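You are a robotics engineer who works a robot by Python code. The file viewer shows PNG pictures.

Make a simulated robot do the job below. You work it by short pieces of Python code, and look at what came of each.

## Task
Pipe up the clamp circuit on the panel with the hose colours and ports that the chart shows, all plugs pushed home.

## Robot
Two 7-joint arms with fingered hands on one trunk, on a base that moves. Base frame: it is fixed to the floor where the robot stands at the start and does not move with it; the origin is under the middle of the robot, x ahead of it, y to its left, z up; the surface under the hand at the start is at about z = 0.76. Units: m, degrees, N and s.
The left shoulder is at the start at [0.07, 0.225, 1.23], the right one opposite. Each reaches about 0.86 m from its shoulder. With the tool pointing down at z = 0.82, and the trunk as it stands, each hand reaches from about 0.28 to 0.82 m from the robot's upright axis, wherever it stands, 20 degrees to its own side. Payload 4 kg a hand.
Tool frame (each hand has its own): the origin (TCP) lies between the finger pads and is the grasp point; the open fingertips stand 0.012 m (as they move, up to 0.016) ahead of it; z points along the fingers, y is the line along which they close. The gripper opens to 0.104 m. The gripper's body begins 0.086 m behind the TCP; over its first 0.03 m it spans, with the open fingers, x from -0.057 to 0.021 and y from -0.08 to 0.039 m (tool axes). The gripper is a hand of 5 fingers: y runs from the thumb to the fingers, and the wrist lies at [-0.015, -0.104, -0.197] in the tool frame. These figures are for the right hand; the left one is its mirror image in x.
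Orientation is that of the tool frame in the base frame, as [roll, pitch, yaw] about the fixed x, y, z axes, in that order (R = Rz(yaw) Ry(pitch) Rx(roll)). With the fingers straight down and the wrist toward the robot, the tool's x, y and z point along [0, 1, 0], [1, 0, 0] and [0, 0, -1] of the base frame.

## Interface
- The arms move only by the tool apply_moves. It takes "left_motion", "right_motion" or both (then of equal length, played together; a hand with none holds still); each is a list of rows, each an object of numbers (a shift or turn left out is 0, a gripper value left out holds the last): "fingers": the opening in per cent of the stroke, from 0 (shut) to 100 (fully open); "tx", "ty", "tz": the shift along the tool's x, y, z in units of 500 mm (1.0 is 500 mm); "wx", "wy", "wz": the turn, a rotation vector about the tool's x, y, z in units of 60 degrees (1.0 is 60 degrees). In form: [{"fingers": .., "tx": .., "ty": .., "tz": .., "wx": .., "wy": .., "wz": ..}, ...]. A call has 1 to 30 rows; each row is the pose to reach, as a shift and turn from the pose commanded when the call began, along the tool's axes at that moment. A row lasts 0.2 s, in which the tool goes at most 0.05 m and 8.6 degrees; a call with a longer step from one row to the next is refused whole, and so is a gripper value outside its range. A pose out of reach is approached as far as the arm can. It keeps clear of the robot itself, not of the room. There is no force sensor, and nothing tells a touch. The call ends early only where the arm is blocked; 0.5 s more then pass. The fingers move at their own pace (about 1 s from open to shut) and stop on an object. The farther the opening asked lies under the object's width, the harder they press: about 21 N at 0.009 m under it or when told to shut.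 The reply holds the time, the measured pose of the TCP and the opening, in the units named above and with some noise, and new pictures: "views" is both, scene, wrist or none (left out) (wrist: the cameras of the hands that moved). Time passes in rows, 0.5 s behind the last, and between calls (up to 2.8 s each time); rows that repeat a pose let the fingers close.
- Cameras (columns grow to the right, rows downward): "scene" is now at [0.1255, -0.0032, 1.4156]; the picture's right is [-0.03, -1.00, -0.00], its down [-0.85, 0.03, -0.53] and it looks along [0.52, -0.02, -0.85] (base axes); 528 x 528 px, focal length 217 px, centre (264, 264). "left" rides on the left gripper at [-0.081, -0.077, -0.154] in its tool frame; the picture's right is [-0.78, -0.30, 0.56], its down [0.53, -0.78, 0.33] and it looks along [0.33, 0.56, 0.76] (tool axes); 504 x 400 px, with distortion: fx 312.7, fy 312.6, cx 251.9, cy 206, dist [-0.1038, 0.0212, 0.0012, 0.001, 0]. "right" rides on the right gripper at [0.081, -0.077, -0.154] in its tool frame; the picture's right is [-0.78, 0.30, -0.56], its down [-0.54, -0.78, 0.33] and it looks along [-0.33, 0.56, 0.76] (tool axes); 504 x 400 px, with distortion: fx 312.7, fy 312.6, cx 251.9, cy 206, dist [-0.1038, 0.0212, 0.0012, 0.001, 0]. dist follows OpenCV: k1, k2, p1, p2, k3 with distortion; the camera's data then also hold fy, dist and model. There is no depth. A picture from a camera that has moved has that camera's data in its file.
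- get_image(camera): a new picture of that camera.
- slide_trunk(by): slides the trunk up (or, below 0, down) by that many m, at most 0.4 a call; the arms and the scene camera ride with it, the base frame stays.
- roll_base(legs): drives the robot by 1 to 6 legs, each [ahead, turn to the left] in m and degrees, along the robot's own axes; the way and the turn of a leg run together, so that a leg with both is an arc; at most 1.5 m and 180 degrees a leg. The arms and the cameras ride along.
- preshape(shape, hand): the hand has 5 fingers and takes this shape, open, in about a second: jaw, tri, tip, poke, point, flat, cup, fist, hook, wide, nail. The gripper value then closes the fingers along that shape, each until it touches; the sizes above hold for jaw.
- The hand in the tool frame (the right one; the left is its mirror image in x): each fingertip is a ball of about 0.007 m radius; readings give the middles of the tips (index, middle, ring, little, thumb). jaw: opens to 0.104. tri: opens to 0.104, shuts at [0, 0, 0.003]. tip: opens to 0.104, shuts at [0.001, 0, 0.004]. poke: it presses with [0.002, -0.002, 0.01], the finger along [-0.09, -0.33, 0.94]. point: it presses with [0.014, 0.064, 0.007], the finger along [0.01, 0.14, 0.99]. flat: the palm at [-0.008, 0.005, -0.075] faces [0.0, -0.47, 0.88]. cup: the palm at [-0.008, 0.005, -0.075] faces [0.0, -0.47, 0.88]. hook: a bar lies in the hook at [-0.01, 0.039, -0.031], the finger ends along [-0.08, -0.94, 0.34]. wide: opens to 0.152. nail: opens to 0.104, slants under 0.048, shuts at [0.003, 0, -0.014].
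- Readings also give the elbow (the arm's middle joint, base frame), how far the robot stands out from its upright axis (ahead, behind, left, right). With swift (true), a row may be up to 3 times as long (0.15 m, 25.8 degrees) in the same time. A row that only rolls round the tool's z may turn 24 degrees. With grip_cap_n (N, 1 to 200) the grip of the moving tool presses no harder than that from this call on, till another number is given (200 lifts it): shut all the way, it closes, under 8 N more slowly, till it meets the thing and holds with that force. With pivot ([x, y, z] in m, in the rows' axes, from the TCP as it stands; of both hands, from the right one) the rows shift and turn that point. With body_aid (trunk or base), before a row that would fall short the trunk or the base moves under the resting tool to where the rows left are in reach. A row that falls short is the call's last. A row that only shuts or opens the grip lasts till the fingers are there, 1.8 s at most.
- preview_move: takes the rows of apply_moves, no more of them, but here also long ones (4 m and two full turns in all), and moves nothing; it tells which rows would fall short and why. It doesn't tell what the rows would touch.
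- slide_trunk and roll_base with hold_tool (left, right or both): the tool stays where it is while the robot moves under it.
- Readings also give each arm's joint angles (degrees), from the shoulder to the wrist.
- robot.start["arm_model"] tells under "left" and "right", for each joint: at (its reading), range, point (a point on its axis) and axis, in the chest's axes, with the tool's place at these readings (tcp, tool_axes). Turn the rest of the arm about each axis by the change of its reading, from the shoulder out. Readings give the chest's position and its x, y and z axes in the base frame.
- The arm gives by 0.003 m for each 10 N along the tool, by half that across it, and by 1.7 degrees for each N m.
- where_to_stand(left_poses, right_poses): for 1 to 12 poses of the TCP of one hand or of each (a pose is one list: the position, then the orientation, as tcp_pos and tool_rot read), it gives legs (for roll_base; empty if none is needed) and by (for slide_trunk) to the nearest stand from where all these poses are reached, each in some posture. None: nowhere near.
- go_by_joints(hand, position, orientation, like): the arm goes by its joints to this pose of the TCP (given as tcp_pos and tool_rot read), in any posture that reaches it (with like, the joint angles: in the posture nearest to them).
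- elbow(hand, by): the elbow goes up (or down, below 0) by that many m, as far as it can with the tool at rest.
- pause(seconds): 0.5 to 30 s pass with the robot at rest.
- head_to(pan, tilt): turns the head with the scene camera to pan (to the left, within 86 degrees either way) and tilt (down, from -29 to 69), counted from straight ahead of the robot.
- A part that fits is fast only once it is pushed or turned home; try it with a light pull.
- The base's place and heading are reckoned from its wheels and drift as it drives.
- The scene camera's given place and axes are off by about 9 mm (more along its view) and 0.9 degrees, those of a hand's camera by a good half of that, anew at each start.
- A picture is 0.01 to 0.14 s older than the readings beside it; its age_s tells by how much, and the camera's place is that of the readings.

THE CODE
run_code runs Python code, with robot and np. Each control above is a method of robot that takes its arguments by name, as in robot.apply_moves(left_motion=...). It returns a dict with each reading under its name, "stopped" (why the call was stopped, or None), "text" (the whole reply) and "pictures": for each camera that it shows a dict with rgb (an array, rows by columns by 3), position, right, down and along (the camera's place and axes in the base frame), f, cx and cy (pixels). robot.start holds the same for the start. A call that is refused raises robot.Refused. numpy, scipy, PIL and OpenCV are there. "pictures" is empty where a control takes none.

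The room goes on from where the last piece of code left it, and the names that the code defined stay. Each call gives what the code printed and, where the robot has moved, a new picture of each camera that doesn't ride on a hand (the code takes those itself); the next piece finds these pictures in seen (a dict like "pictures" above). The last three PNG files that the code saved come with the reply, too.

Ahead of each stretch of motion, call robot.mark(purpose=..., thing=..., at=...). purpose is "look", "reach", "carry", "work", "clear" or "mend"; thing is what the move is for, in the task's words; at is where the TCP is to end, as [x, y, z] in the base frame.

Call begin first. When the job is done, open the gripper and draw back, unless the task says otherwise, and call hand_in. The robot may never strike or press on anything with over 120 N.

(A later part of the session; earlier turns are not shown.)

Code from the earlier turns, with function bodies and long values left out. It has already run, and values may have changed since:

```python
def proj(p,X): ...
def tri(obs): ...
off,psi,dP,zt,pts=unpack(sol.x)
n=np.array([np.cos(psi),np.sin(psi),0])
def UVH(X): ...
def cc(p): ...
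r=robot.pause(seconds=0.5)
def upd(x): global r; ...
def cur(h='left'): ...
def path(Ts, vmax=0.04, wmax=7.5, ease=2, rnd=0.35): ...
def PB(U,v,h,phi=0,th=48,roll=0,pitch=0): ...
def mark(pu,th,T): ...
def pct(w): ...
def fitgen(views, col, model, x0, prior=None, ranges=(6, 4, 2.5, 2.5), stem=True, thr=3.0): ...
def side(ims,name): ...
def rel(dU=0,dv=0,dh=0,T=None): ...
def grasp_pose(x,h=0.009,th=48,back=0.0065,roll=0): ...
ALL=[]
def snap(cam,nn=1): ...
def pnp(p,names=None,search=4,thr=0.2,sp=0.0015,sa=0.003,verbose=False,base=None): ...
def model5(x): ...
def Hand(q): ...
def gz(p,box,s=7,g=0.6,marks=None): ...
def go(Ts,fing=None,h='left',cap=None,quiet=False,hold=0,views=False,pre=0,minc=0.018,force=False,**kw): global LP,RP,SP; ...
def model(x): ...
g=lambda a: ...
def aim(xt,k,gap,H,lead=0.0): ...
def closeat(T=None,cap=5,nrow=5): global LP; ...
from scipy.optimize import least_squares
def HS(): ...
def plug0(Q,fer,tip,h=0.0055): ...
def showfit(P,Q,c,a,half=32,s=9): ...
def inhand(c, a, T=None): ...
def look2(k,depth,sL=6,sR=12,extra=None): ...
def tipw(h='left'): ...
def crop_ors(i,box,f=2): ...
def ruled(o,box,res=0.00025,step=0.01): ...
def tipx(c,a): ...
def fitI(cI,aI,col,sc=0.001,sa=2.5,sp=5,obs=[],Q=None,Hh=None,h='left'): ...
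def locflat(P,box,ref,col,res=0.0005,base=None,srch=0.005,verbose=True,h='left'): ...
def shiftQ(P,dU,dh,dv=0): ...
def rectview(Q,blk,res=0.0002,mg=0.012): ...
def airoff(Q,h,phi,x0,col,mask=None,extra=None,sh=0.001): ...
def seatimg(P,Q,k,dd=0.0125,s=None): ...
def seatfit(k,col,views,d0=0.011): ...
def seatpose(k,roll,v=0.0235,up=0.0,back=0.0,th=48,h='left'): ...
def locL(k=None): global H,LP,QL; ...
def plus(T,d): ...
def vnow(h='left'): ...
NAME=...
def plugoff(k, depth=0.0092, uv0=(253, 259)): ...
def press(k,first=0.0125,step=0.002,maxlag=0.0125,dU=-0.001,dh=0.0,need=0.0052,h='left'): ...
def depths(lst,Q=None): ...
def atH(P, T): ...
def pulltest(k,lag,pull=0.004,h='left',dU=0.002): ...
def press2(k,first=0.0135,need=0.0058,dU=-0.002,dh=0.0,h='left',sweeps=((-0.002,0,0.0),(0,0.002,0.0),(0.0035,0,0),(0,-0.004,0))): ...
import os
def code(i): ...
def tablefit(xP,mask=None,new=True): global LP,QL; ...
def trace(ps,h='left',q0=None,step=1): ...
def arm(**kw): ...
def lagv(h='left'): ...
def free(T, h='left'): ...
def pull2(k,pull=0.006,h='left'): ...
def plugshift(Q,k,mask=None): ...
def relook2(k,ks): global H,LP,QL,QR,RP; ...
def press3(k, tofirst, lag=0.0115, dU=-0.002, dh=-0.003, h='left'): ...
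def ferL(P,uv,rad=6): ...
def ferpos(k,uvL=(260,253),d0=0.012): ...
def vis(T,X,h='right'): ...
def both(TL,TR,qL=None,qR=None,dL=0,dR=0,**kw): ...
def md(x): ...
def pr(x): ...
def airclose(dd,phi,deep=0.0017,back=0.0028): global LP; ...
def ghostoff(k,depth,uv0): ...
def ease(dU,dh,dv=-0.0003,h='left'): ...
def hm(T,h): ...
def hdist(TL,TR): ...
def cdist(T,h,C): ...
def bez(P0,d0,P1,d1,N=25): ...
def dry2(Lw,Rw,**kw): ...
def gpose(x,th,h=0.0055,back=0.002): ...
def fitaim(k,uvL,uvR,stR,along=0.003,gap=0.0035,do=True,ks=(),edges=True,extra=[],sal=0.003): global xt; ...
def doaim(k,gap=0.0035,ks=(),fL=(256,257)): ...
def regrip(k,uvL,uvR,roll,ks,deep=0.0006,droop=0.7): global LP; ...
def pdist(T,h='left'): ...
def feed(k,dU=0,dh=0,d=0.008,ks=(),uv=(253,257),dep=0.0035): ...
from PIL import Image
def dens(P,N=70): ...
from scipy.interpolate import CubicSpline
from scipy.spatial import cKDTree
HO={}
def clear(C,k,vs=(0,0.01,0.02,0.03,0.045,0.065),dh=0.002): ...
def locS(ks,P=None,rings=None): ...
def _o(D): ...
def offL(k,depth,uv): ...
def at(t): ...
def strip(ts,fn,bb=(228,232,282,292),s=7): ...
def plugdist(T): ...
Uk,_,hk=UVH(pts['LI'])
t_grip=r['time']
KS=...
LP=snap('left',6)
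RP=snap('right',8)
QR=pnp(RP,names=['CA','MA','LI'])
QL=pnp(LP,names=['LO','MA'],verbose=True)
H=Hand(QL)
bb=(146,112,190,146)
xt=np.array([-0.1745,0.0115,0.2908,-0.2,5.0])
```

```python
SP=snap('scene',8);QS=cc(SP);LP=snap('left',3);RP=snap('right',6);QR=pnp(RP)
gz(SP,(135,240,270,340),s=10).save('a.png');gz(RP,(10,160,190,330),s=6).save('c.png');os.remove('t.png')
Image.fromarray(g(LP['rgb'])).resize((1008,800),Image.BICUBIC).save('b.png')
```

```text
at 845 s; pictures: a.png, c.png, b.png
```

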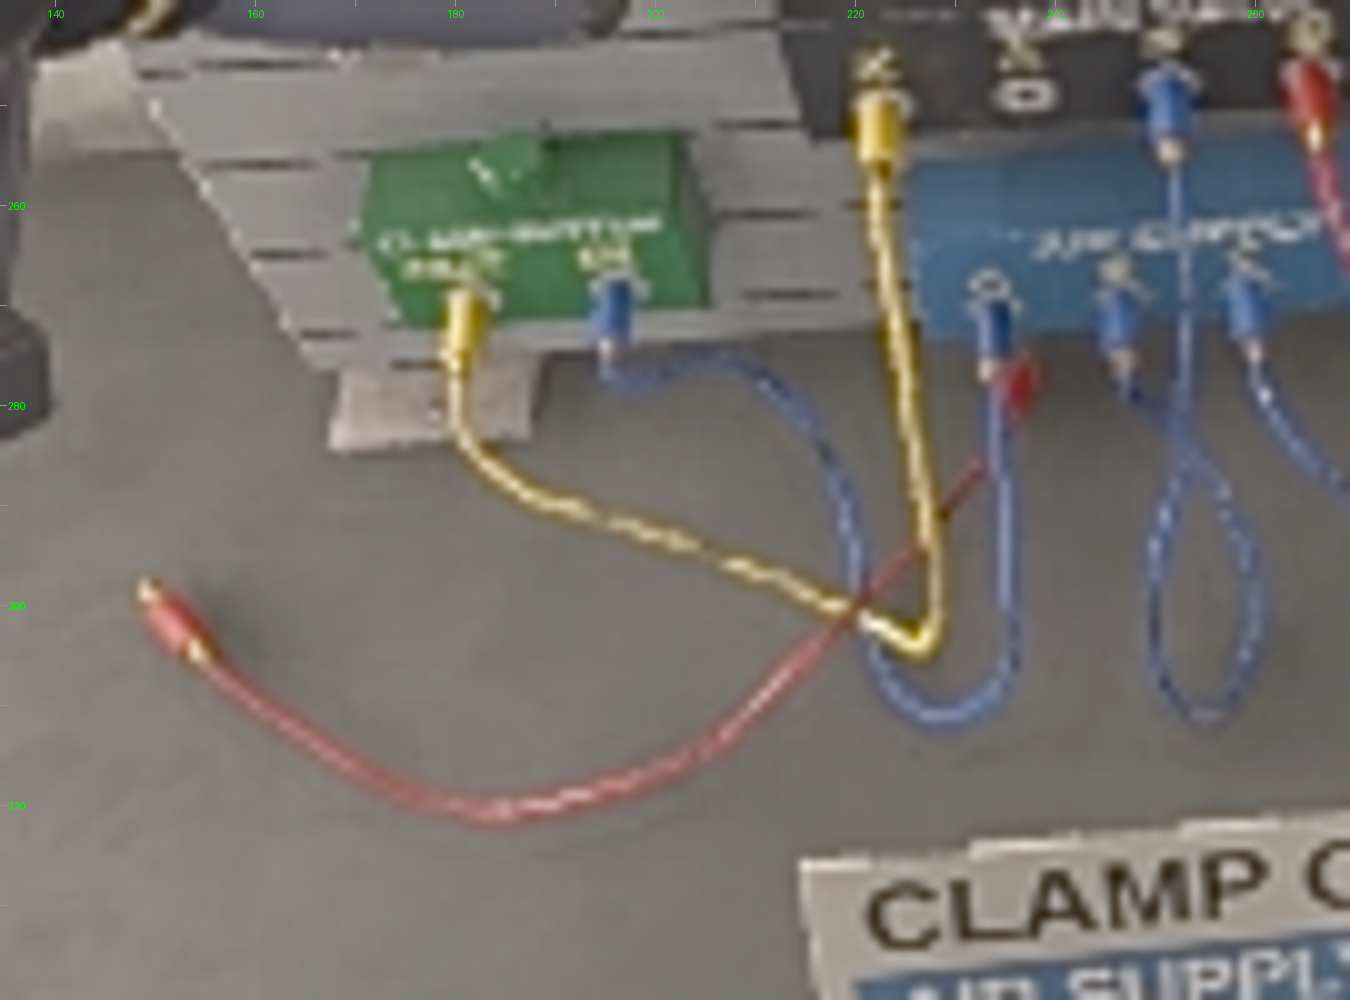

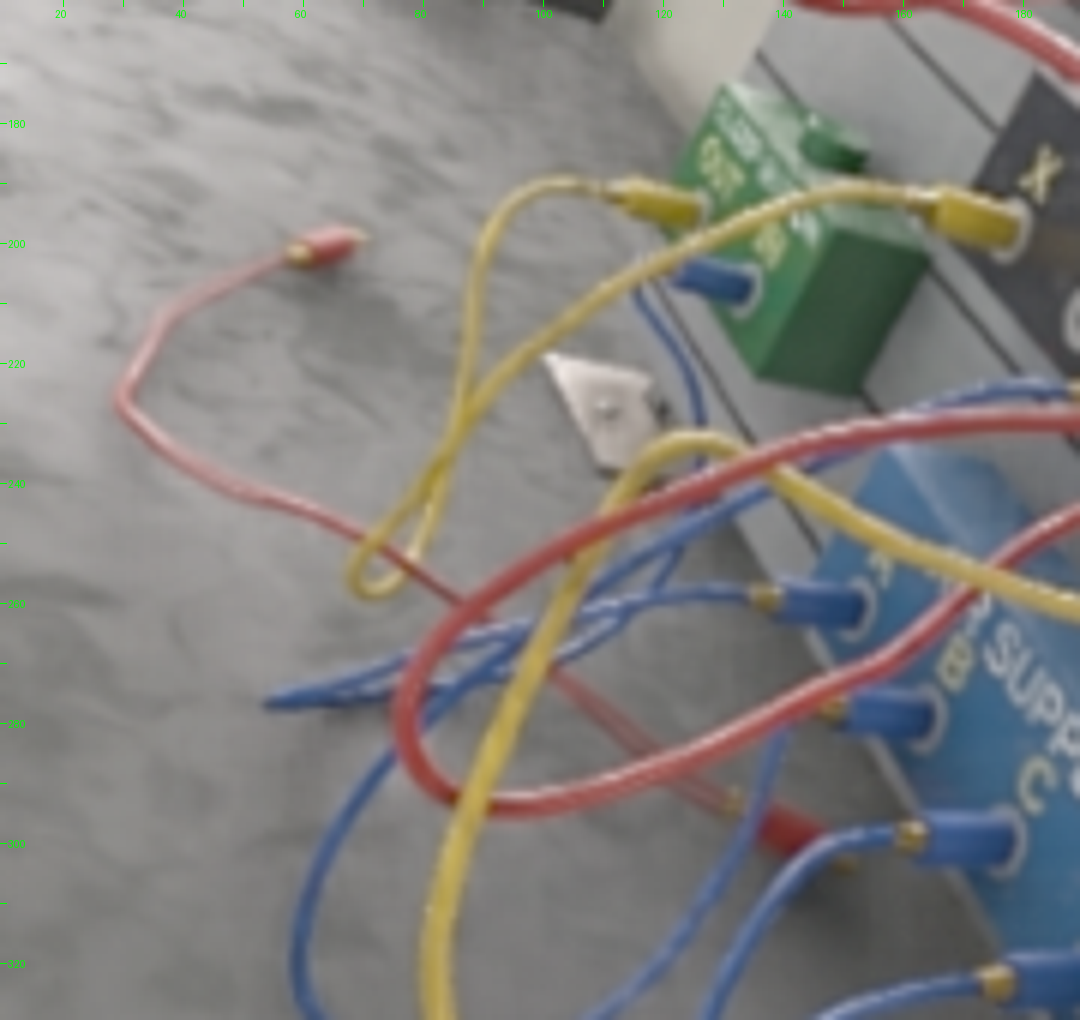

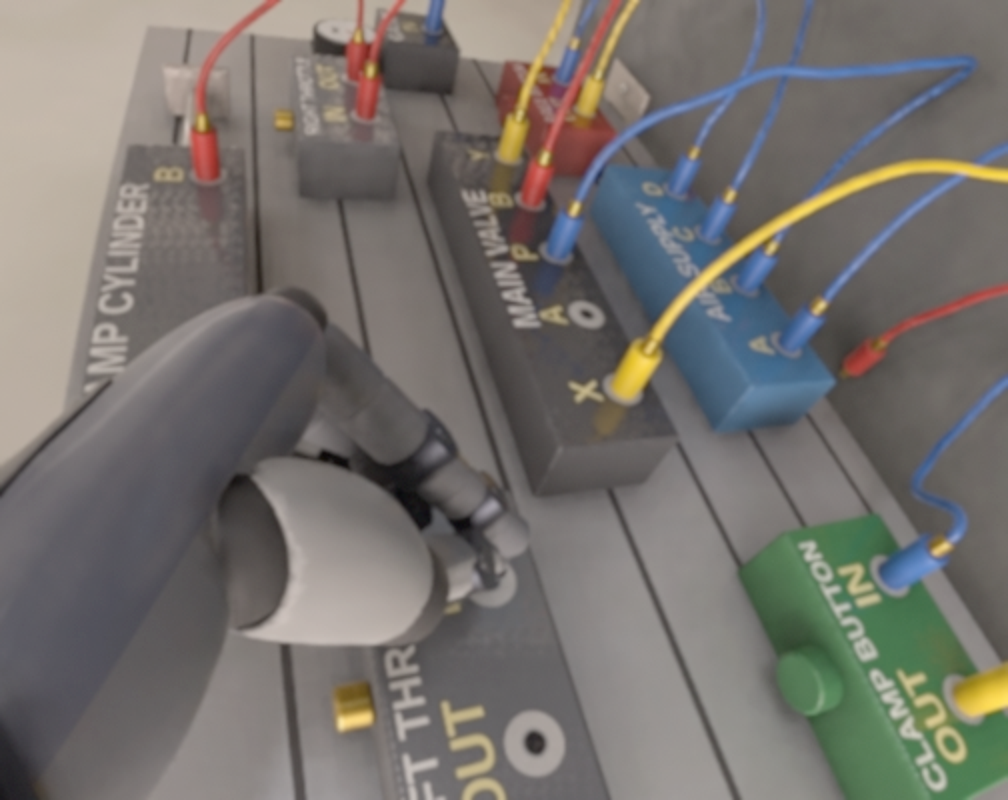

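```python
def fithose(A,B,L=0.41,n_=11,X0=None):
    A=dens(A,300);B=dens(B,300)
    if X0 is None: X0=np.array([tri([(QS,A[i]),(QR,B[i])])[0] for i in np.linspace(0,299,n_).astype(int)])
    def cv(x): return CubicSpline(np.linspace(0,1,n_),x.reshape(-1,3))(np.linspace(0,1,120))
    def f_(x):
        C=cv(x);a_=proj(QS,C);b_=proj(QR,C);ds=np.linalg.norm(np.diff(C,axis=0),axis=1)
        return np.r_[cKDTree(A).query(a_)[0]/0.7,cKDTree(B).query(b_)[0],cKDTree(a_).query(A[::6])[0]/1.5,cKDTree(b_).query(B[::6])[0]/2,(ds-L/119)/0.002,(x[:3]-X0[0])/0.001,(x[-3:]-X0[-1])/0.001]
    so=least_squares(f_,X0.ravel(),x_scale=0.01,diff_step=1e-4,max_nfev=80);C=cv(so.x)
    print(round(so.cost,1),np.round(np.array([UVH(p) for p in C[::10]])*1000).astype(int).tolist());return C
s_=lambda P:np.array(P)/10+[135,240]-0.5
r_=lambda P:np.array(P)/6+[10,160]-0.5
HO['KO']=fithose(s_([(457,365),(465,440),(530,495),(700,550),(860,610),(915,650),(938,600),(920,450),(890,280),(878,175)]),r_([(610,192),(550,187),(500,220),(475,300),(460,420),(425,535),(380,595),(355,570),(400,510),(480,405),(640,280),(780,208),(860,190),(925,200)]))
HO['red']=fithose(s_([(198,655),(300,740),(400,795),(500,815),(620,785),(715,740),(830,630),(940,515),(995,440),(1005,415)]),r_([(298,255),(230,285),(165,325),(125,400),(170,455),(240,492),(310,510),(400,562),(555,675),(650,760),(735,800)]))
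HO['KI']=fithose(s_([(610,350),(620,385),(700,360),(770,385),(830,470),(860,570),(880,670),(935,718),(1000,690),(1012,600),(1000,450),(990,375)]),r_([(660,272),(640,290),(690,370),(700,440),(690,520),(660,590),(560,650),(400,695),(268,703),(380,665),(560,620),(680,597),(765,598)]))
print('F',plug0(QS,(154.3,304.8),(148.3,297.3)),plug0(QR,(59.2,202),(71,198.3)));print('N',plug0(QR,(131.8,293),(151,303.5)))
```

```text
18.5 [[-258, 30, 116], [-247, 63, 106], [-221, 74, 87], [-191, 78, 67], [-157, 87, 50], [-125, 104, 44], [-103, 123, 59], [-93, 122, 98], [-91, 113, 130], [-91, 98, 156], [-93, 79, 180], [-95, 58, 196]]
13.5 [[-382, 73, 7], [-350, 100, 6], [-316, 124, 2], [-286, 138, -3], [-257, 145, 4], [-222, 148, 19], [-184, 139, 28], [-157, 124, 40], [-135, 101, 42], [-116, 76, 37], [-101, 51, 27], [-90, 25, 15]]
36.5 [[-206, 30, 115], [-188, 28, 102], [-174, 7, 74], [-158, 7, 40], [-143, 30, 18], [-135, 59, 8], [-128, 91, 0], [-106, 127, 12], [-80, 130, 39], [-71, 110, 60], [-72, 84, 72], [-72, 58, 82]]
F (array([-0.3952,  0.056 , 40.2747]), np.float64(0.046670707887113284)) (array([-0.3993,  0.0585, 45.9893]), np.float64(0.04898042908088621))
N (array([ -0.0736,  -0.015 , -42.8328]), np.float64(0.03956222125118685))
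at 845 s; pictures: none, as the robot has not moved
```

```python
xP=np.array([-0.397,0.057,43.])
Tg=grasp_pose(xP,h=0.0062,back=0.007,roll=2);Th=rel(0,0,0.042,Tg)
way=[PB(-0.19,0.06,0.29,2,48,0,-5),PB(-0.29,0.09,0.23,22,48,-3),PB(-0.375,0.075,0.12,38,48,0),Th]
ps=path([cur()]+way+[Tg],vmax=0.035,wmax=7);s=trace(ps);q0=s[-1][0];print([pdist(T)[1] for T in ps],[round(cdist(T,'left',HO['KO'])*1000) for T in ps])
up=[rel(0.002,0.002,0.03,Tg),PB(-0.365,0.09,0.13,36,48,0,10),PB(-0.30,0.115,0.28,26,48,0,32),PB(-0.24,0.125,0.43,18,48,0,50),PB(-0.245,0.13,0.53,18,48,0,60),PB(-0.35,0.12,0.545,20,48,0,62),PB(-0.45,0.10,0.505,22,48,0,62)]
dn=[PB(-0.435,0.115,0.43,22,48,0,56),PB(-0.385,0.15,0.29,20,48,0,36),PB(-0.345,0.15,0.14,16,48,0,12),PB(-0.335,0.135,0.04,14,48,2,0),PB(-0.335,0.135,0.012,14,48,2,0)]
ps=path([Tg]+up+dn,vmax=0.04,wmax=8);s=trace(ps,q0=q0,step=2);print(len(ps),[round(cdist(T,'left',HO['KO'])*1000) for T in ps])
```

```text
0 [-180   42  291] True [ 37  75 -48 119  67 -34 -45] [18.   6.7] 85
1 [-196   56  285] True [ 33  79 -48 123  58 -31 -36] [17.6  8.6] 89
2 [-222   69  270] True [ 26  83 -47 126  41 -28 -20] [17.3 10.4] 95
3 [-250   78  254] True [ 19  87 -46 128  22 -28  -1] [17.3 11.7] 100
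4 [-277   85  236] True [ 13  89 -46 128   5 -30  15] [17.5 12.7] 106
5 [-302   87  213] True [ 10  89 -48 126  -7 -32  27] [18. 13.] 110
6 [-323   84  187] True [  8  87 -50 122 -15 -33  35] [18.7 12.8] 112
7 [-343   81  161] True [  6  84 -50 118 -21 -34  42] [19.6 12.5] 113
8 [-363   77  134] True [  4  81 -51 112 -26 -34  47] [20.5 12.1] 113
9 [-377   72  104] True [  3  77 -50 106 -31 -34  51] [21.4 11.6] 112
10 [-386   67   72] True [  2  71 -50 100 -35 -33  55] [22.3 11.1] 110
11 [-391   63   40] True [  2  66 -49  93 -41 -32  58] [23.2 10.8] 107
12 [-392   62   17] True [  2  62 -49  88 -45 -30  61] [23.8 10.7] 105
13 [-392   62    6] True [  1  60 -48  85 -48 -29  62] [24.1 10.7] 104
[31, 45, 58, 66, 73, 77, 79, 78, 77, 77, 77, 86, 86, 88] [107, 113, 123, 131, 116, 101, 88, 77, 69, 70, 71, 75, 78, 79]
0 [-391   63   19] True [  1  62 -49  89 -45 -31  60] [23.6 10.8] 105
2 [-378   77   82] True [ -1  71 -49 103 -41 -39  55] [21.6 12.7] 110
4 [-354   94  154] True [ -4  79 -49 117 -44 -48  50] [19.7 15.4] 115
6 [-324  106  226] True [ -5  84 -49 128 -50 -57  44] [17.8 17.7] 117
8 [-293  116  297] True [ -4  88 -48 137 -54 -63  37] [15.9 19.4] 116
10 [-264  121  370] False [ -2  92 -46 142 -55 -66  30] [17.4 19.2] 115
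12 [-243  126  445] False [  2  99 -42 142 -54 -67  27] [20.9 16.9] 117
14 [-255  128  521] False [ 11 116 -43 142 -52 -70  36] [27.9 19.9] 126
16 [-330  122  540] False [ 17 128 -56 142 -65 -69  57] [ 31.4 100. ] 137
18 [-404  109  523] True [ 17 128 -66 136 -76 -71  70] [ 33.3 100. ] 143
20 [-441  109  463] True [ 14 122 -72 128 -81 -74  73] [ 33.3 100. ] 147
22 [-420  125  390] True [ 11 114 -75 129 -81 -73  69] [ 29.3 100. ] 150
24 [-395  143  317] True [  8 107 -76 129 -80 -69  68] [ 24.7 100. ] 151
26 [-372  150  243] True [  6  99 -75 126 -77 -60  69] [21.7 22.5] 149
28 [-353  150  167] True [  6  91 -73 119 -75 -48  73] [20.5 21.4] 142
30 [-340  142   90] True [  7  82 -72 108 -79 -35  82] [21.8 19.5] 135
32 [-335  135   25] True [  9  73 -72  95 -90 -28  95] [24. 18.] 131
34 [78, 73, 69, 69, 80, 101, 125, 154, 186, 198, 215, 237, 265, 296, 326, 345, 354, 360, 362, 362, 348, 323, 297, 267, 239, 211, 181, 153, 129, 111, 102, 99, 96, 98]
at 845 s; pictures: none, as the robot has not moved
```

```python
up=[rel(0.002,0.002,0.03,Tg),PB(-0.365,0.085,0.13,34,48,0,8),PB(-0.31,0.09,0.28,18,48,0,22),PB(-0.255,0.085,0.43,6,48,0,34),PB(-0.255,0.08,0.535,2,48,0,42),PB(-0.35,0.085,0.55,6,48,0,45),PB(-0.45,0.085,0.505,12,48,0,45)]
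dn=[PB(-0.435,0.105,0.43,14,48,0,42),PB(-0.385,0.15,0.29,14,48,0,28),PB(-0.345,0.15,0.14,14,48,0,10),PB(-0.335,0.135,0.04,14,48,2,0),PB(-0.335,0.135,0.012,14,48,2,0)]
ps=path([Tg]+up+dn,vmax=0.04,wmax=8);s=trace(ps,q0=q0,step=2);print(len(ps),[pdist(T)[1] for T in ps]);q1_=s[-1][0]
for roll in (-4,2):
    w2=[rel(0,0,0.03,dn[-1]),PB(-0.32,0.12,0.14,12,48,1,3),PB(-0.26,0.085,0.255,6,48,roll,3),PB(-0.195,0.058,0.29,1,48,roll,-1),PB(Uk,0.052,hk+0.004,0,48,roll,-3)]
    s=trace(path([dn[-1]]+w2,vmax=0.033,wmax=7),q0=q1_,step=2)
```

```text
0 [-391   63   19] True [  1  62 -49  88 -45 -31  60] [23.7 10.8] 105
2 [-378   74   82] True [  0  72 -49 102 -41 -36  55] [21.9 12.4] 111
4 [-356   85  155] True [ -2  82 -49 116 -43 -41  53] [21.  14.3] 117
6 [-329   88  228] True [ -3  91 -47 126 -48 -43  54] [20.2 15.4] 122
8 [-302   89  301] True [  0 101 -46 133 -52 -44  55] [19.7 16.1] 125
10 [-275   87  375] True [  4 109 -43 139 -54 -42  58] [21.4 16.1] 126
12 [-256   84  450] True [ 11 117 -41 141 -56 -38  65] [23.6 16. ] 126
14 [-266   81  525] True [ 24 124 -42 140 -65 -32  79] [28.4 22.6] 123
16 [-339   84  545] True [ 36 129 -57 134 -88 -33 100] [ 33.3 100. ] 123
18 [-413   85  521] True [ 36 130 -67 127 -98 -40 107] [ 33.3 100. ] 128
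20 [-440   98  457] True [ 36 125 -78 125 -97 -46 100] [ 33.3 100. ] 132
22 [-419  119  385] True [ 35 120 -86 128 -93 -47  90] [ 30.9 100. ] 137
24 [-394  141  315] True [ 33 112 -92 128 -89 -48  83] [ 26. 100.] 141
26 [-372  150  241] True [ 31 103 -94 125 -84 -46  78] [22.5 22. ] 143
28 [-352  150  166] True [ 30  93 -95 118 -79 -41  78] [20.9 21. ] 141
30 [-340  142   89] True [ 30  83 -95 107 -80 -36  85] [22.  19.3] 139
32 [-335  135   25] True [ 29  74 -96  95 -86 -34  96] [24.  17.9] 139
34 [86, 85, 81, 85, 88, 88, 97, 91, 85, 79, 80, 96, 120, 130, 155, 185, 211, 221, 222, 220, 203, 189, 180, 176, 176, 175, 171, 157, 152, 147, 142, 136, 133, 133]
0 [-335  135   23] True [ 29  73 -96  94 -86 -34  97] [24.1 17.8] 138
2 [-330  130   77] True [ 32  81 -94 104 -80 -30  89] [22.2 17.4] 134
4 [-317  119  140] True [ 36  88 -91 114 -70 -25  78] [19.9 16.5] 128
6 [-290  102  198] True [ 42  91 -86 122 -40 -17  49] [18.  14.7] 117
8 [-257   84  251] True [ 44  91 -75 127  13 -17   0] [17.6 12.7] 107
10 [-204   62  283] True [ 51  83 -69 126  47 -27 -30] [17.9  9.8] 95
12 [-174   52  291] True [ 55  77 -69 123  55 -33 -35] [16.8  8.3] 90
0 [-335  135   23] True [ 29  73 -96  94 -86 -34  97] [24.1 17.8] 138
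2 [-330  130   77] True [ 32  81 -94 104 -80 -30  89] [22.2 17.4] 134
4 [-317  119  140] True [ 36  88 -91 114 -71 -25  80] [19.9 16.5] 128
6 [-290  102  198] True [ 41  91 -86 121 -55 -17  65] [18.3 14.8] 119
8 [-257   84  251] True [ 41  92 -75 125 -10 -11  24] [18.1 12.8] 109
10 [-204   62  283] True [ 45  84 -66 124  47 -19 -28] [18.   9.8] 97
12 [-174   52  291] True [ 50  79 -66 122  57 -25 -36] [16.8  8.3] 91
at 845 s; pictures: none, as the robot has not moved
```

```python
mark('mend','red hose, take it by its free plug',Tg)
go([free(T) for T in way],fing=pct(0.022),views=True,cap=5,vmax=0.035,wmax=7)
x1,i1=tablefit(xP)
o=fitgen([(QL,None,None)],'r',model5,np.r_[x1,0.0064,0],stem=False,ranges=(4,3,2.5),prior=lambda x:np.r_[(x[3]-0.0064-0.012*abs(np.radians(x[4])))/0.0004,x[4]/4]);print(o[0],o[1],o[2])
side([i1,Image.fromarray(g(LP['rgb'])).resize((756,600))],'a.png')
```

```text
t 848.9 left UVH [-390.7   61.3   49. ] q [  2  67 -49  95 -37 -33  56] sw 107 clr [22.8 10.5] grip 0.0213 hs 0.538 
   err [ 0.3  0.8 -1. ] tips [ -0.1  17.9   3.6  -0.2 -18.8   2.4]
fit [-0.4004  0.0639 44.9541] sd [0.0002 0.0002 0.555 ] rms 0.18 inhand [  2.9  -8.4 -41.9]
[-0.4002  0.0643 44.8883  0.0052  0.    ] [0.0006 0.0014 1.2025 0.0007 1.3039] 0.18823943774893212
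at 849 s; pictures: scene, a.png
```

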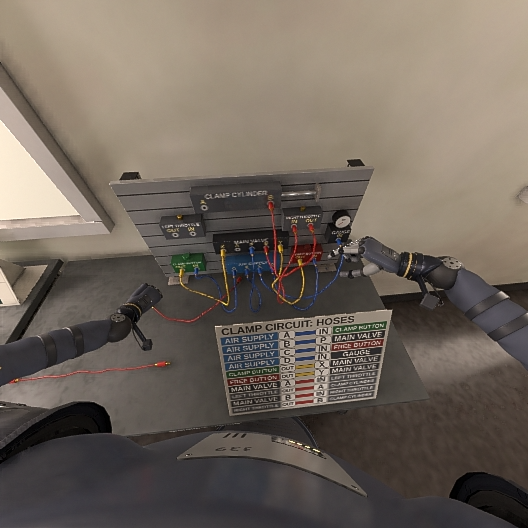

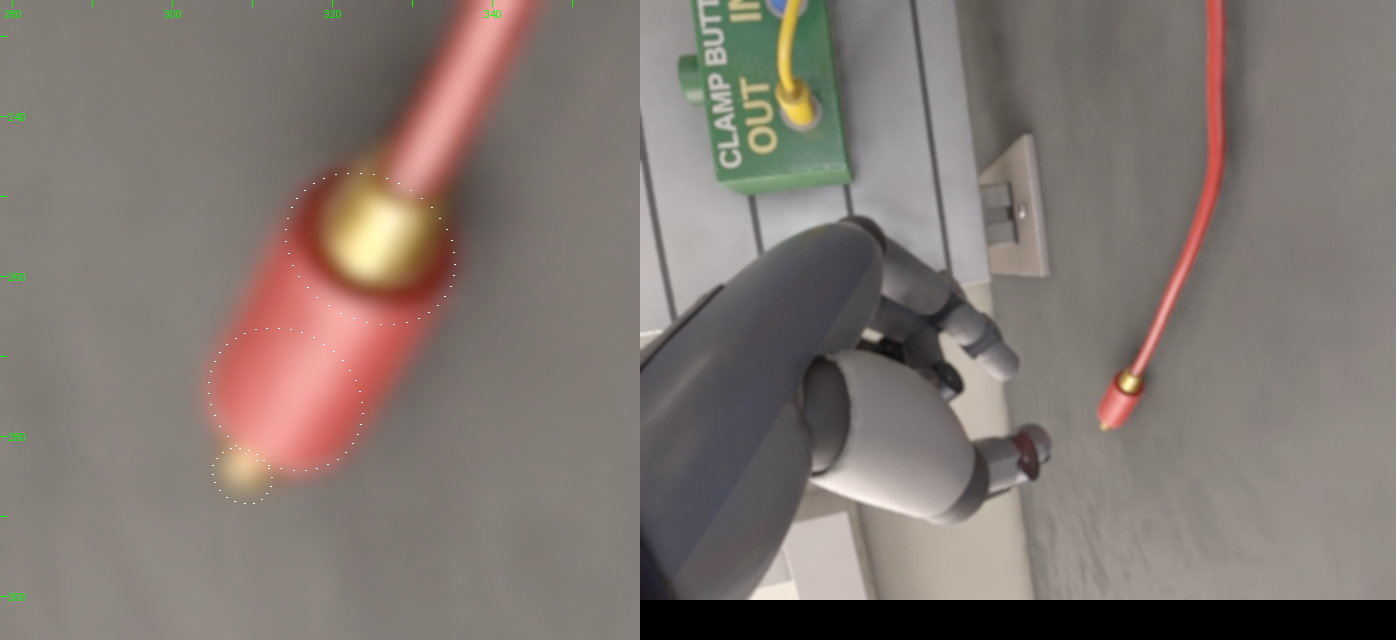

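```python
Tg=grasp_pose(x1,h=0.0064,back=0.0066,roll=3)
go([free(rel(0,0,0.02,Tg)),free(Tg)],views=True,vmax=0.015,minc=0.012)
LP=snap('left',2);QL=cc(LP);c,a,d=model(x1);print(inhand(c,a),ferL(LP,(255,260),7),np.round(lagv()*1000,1))
showfit(LP,QL,c,a,half=45,s=7).save('a.png')
```

```text
t 850.2 left UVH [-393.9   67.5    9.2] q [  0  60 -47  86 -48 -31  63] sw 104 clr [23.6 11.1] grip 0.0213 hs 0.538 
   err [0.5 1.1 2. ] tips [ -0.1  17.9   3.6   1.4 -19.3   3. ]
[ 4.2 -1.5 -2.5] [255.9582 260.6422] [-1.6  1.1 -2.9]
at 850 s; pictures: scene, a.png
```

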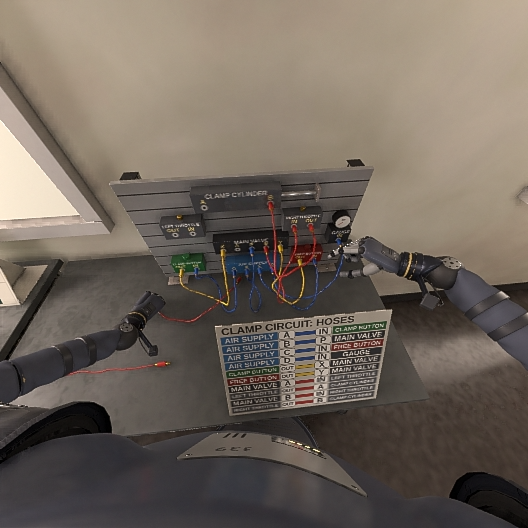

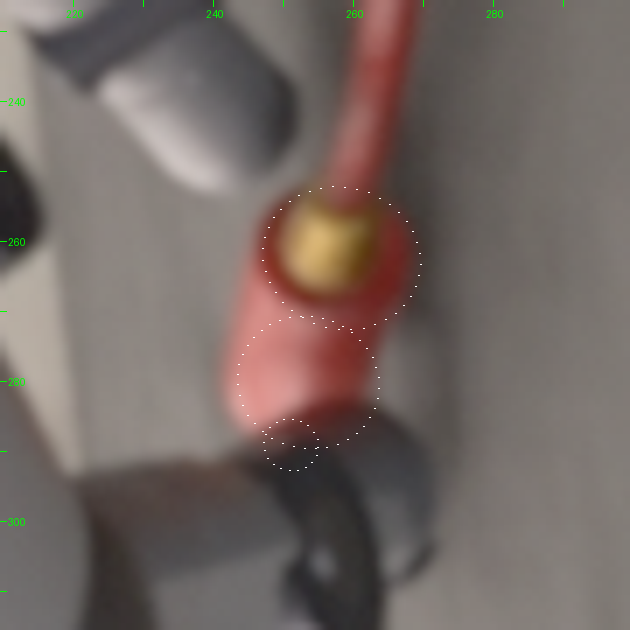

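```python
closeat(plus(rel(0,0,-0.001),-cur()[:3,1]*0.0006),cap=10,nrow=5);t_grip=r['time'];print(tipw(),np.round(lagv()*1000,1),ferL(LP,(254,258),7))
Ls=[p for p in ALL if p.get('cam')=='left' and 't' in p];tA=round(LP['t'],1);strip([783.6,799.7,818.9,829.4,tA],'a.png')
```

```text
t 851.7 left UVH [-395.5   67.1    7.8] q [  0  60 -46  86 -48 -31  63] sw 104 clr [23.7 11.1] grip 0.0083 hs 0.538 
tips [ -0.7  11.4   3.9   0.6 -11.1   3. ]
22.5 [-0.4  1.8 -2.5] [254.7259 256.3119]
at 852 s; pictures: scene, a.png
```

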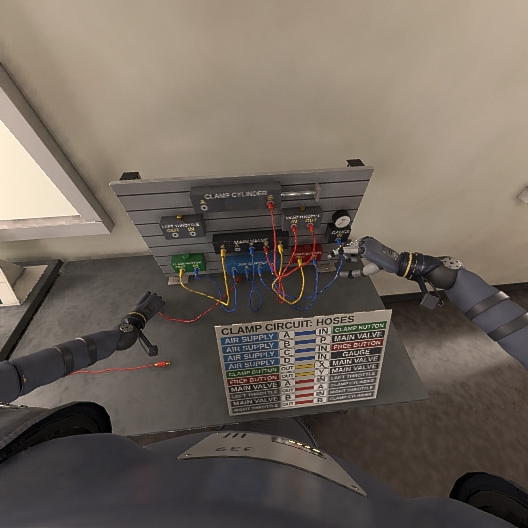

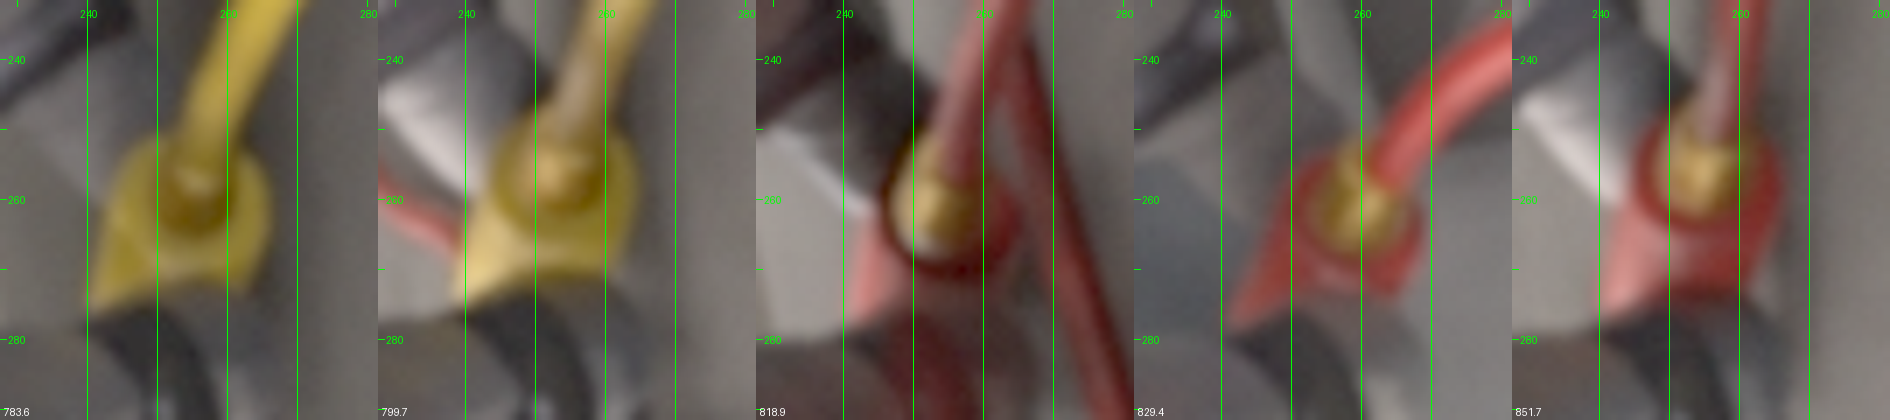

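```python
up[0]=rel(0.002,0.002,0.03)
mark('mend','red hose, lift it out of the yellow loop',up[-1])
go([free(T) for T in up],views=True,vmax=0.036,wmax=8);print(tipw(),ferL(LP,(257,257),9),r['time']-t_grip)
SP=snap('scene',1);RP=snap('right',1)
side([gz(SP,(60,130,290,360),s=4),gz(RP,(0,0,220,330),s=3)],'a.png');os.remove('t.png')
```

```text
t 856.8 left UVH [-452.6   83.1  505.3] q [  35  129  -71  121 -102  -44  110] sw 131 clr [ 33.4 100. ] grip 0.0074 hs 0.537 
   err [-3.  -0.1 -2.2] tips [ -0.7  11.4   3.9   0.7 -11.9   3. ]
23.3 [259.1582 256.7077] 5.099999999999909
at 858 s; pictures: scene, a.png
```

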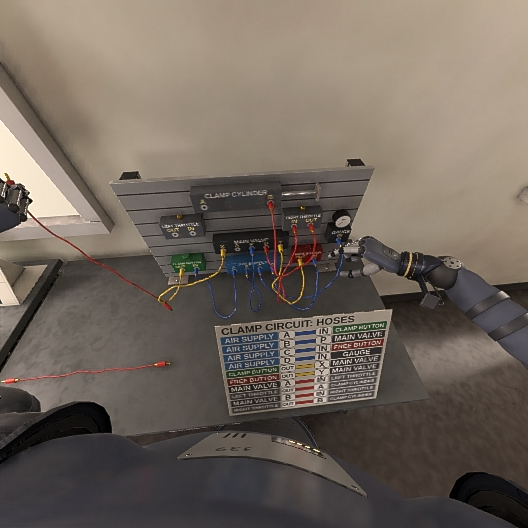

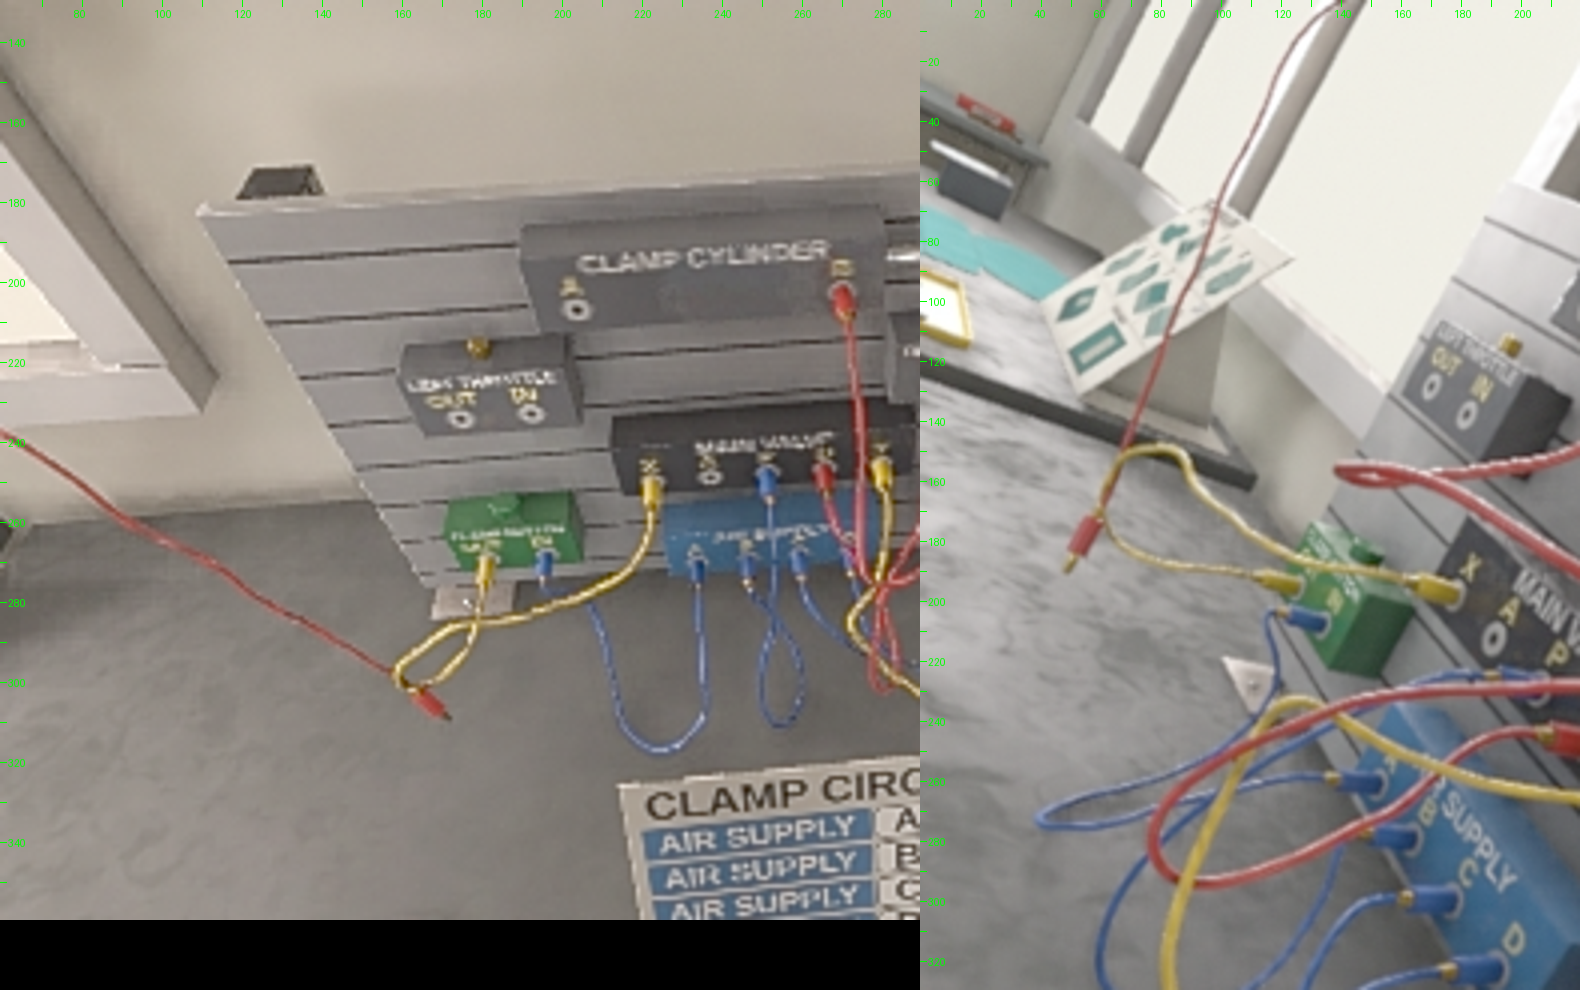

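```python
SP=snap('scene',2);RP=snap('right',2);LP=snap('left',1);QS=cc(SP);QR=pnp(RP)
side([gz(SP,(145,272,200,317),s=16),gz(RP,(35,135,105,200),s=12)],'a.png');os.remove('t.png')
Image.fromarray(g(LP['rgb'])).resize((1008,800),Image.BICUBIC).save('b.png');print(ferL(LP,(257,257),9))
for nm,a_,b_ in [('ferrule',(163,302),(58.5,169.5)),('tip',(172,309),(48.5,189.5))]:
    X,e=tri([(QS,a_),(QR,b_)]);print(nm,np.round(UVH(X),3),np.round(e,4))
```

```text
[262.4184 247.1583]
ferrule [-0.301  0.127  0.113] [0.0008 0.0008]
tip [-0.284  0.134  0.075] [0.0005 0.0005]
at 864 s; pictures: a.png, b.png
```

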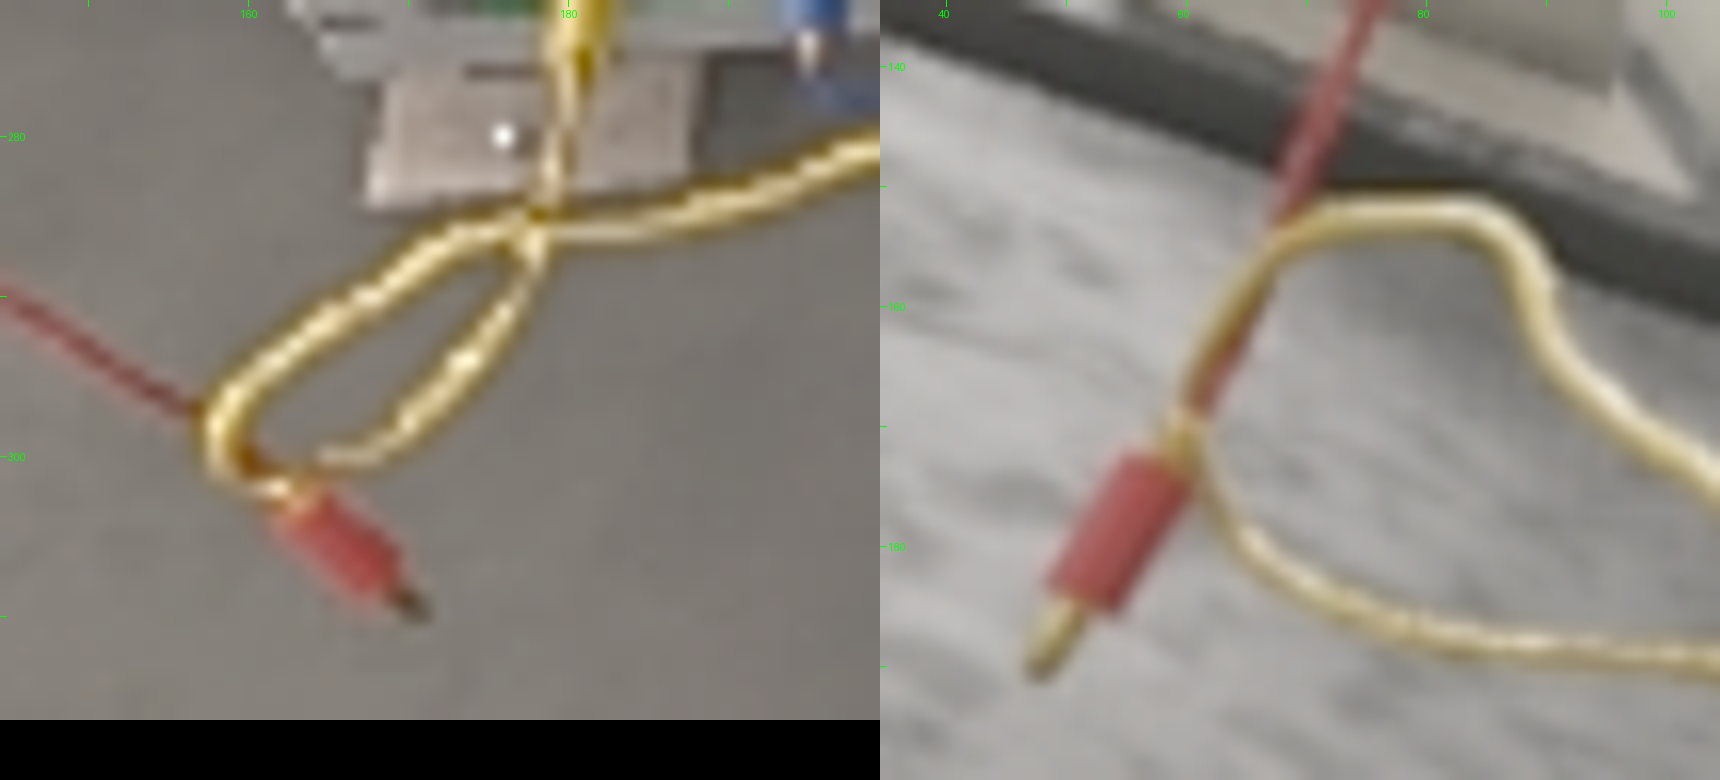

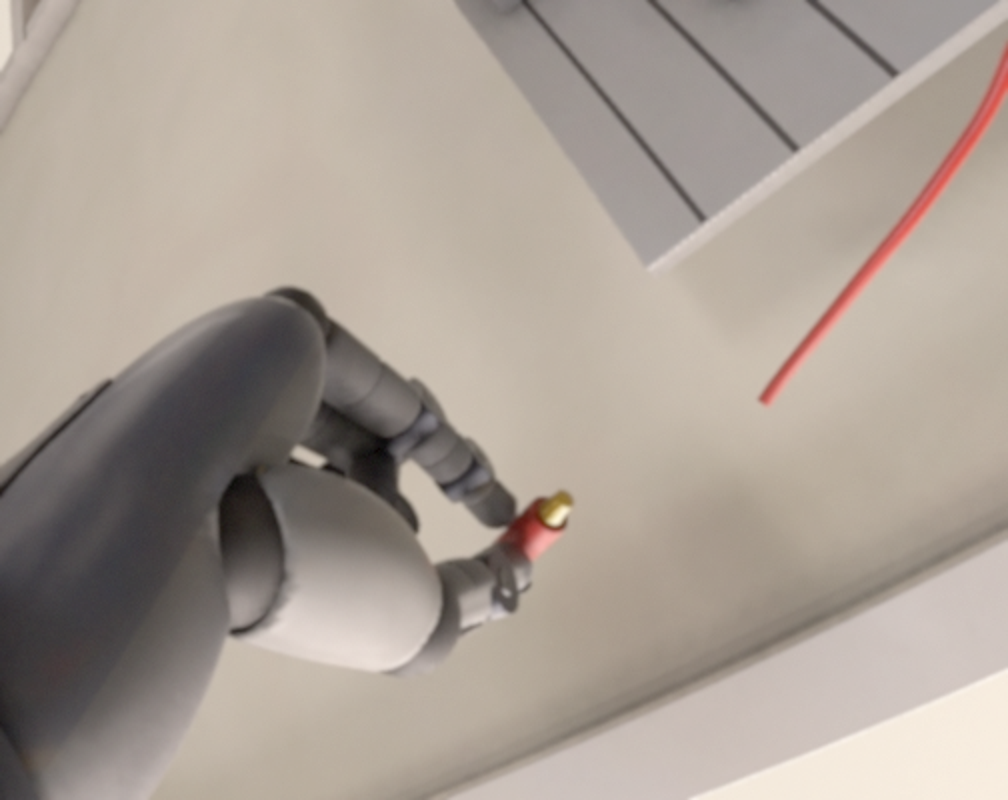

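```python
upd(robot.pause(seconds=1.0));print(tipw(),r['time'])
SP=snap('scene',3);RP=snap('right',3);LP=snap('left',1);QS=cc(SP);QR=pnp(RP)
gz(SP,(0,220,280,420),s=6).save('a.png');gz(RP,(0,110,190,300),s=5).save('b.png');os.remove('t.png')
Image.fromarray(g(LP['rgb'])).resize((756,600),Image.BICUBIC).save('c.png')
```

```text
0.2 866.6
at 870 s; pictures: scene, a.png, b.png, c.png
```

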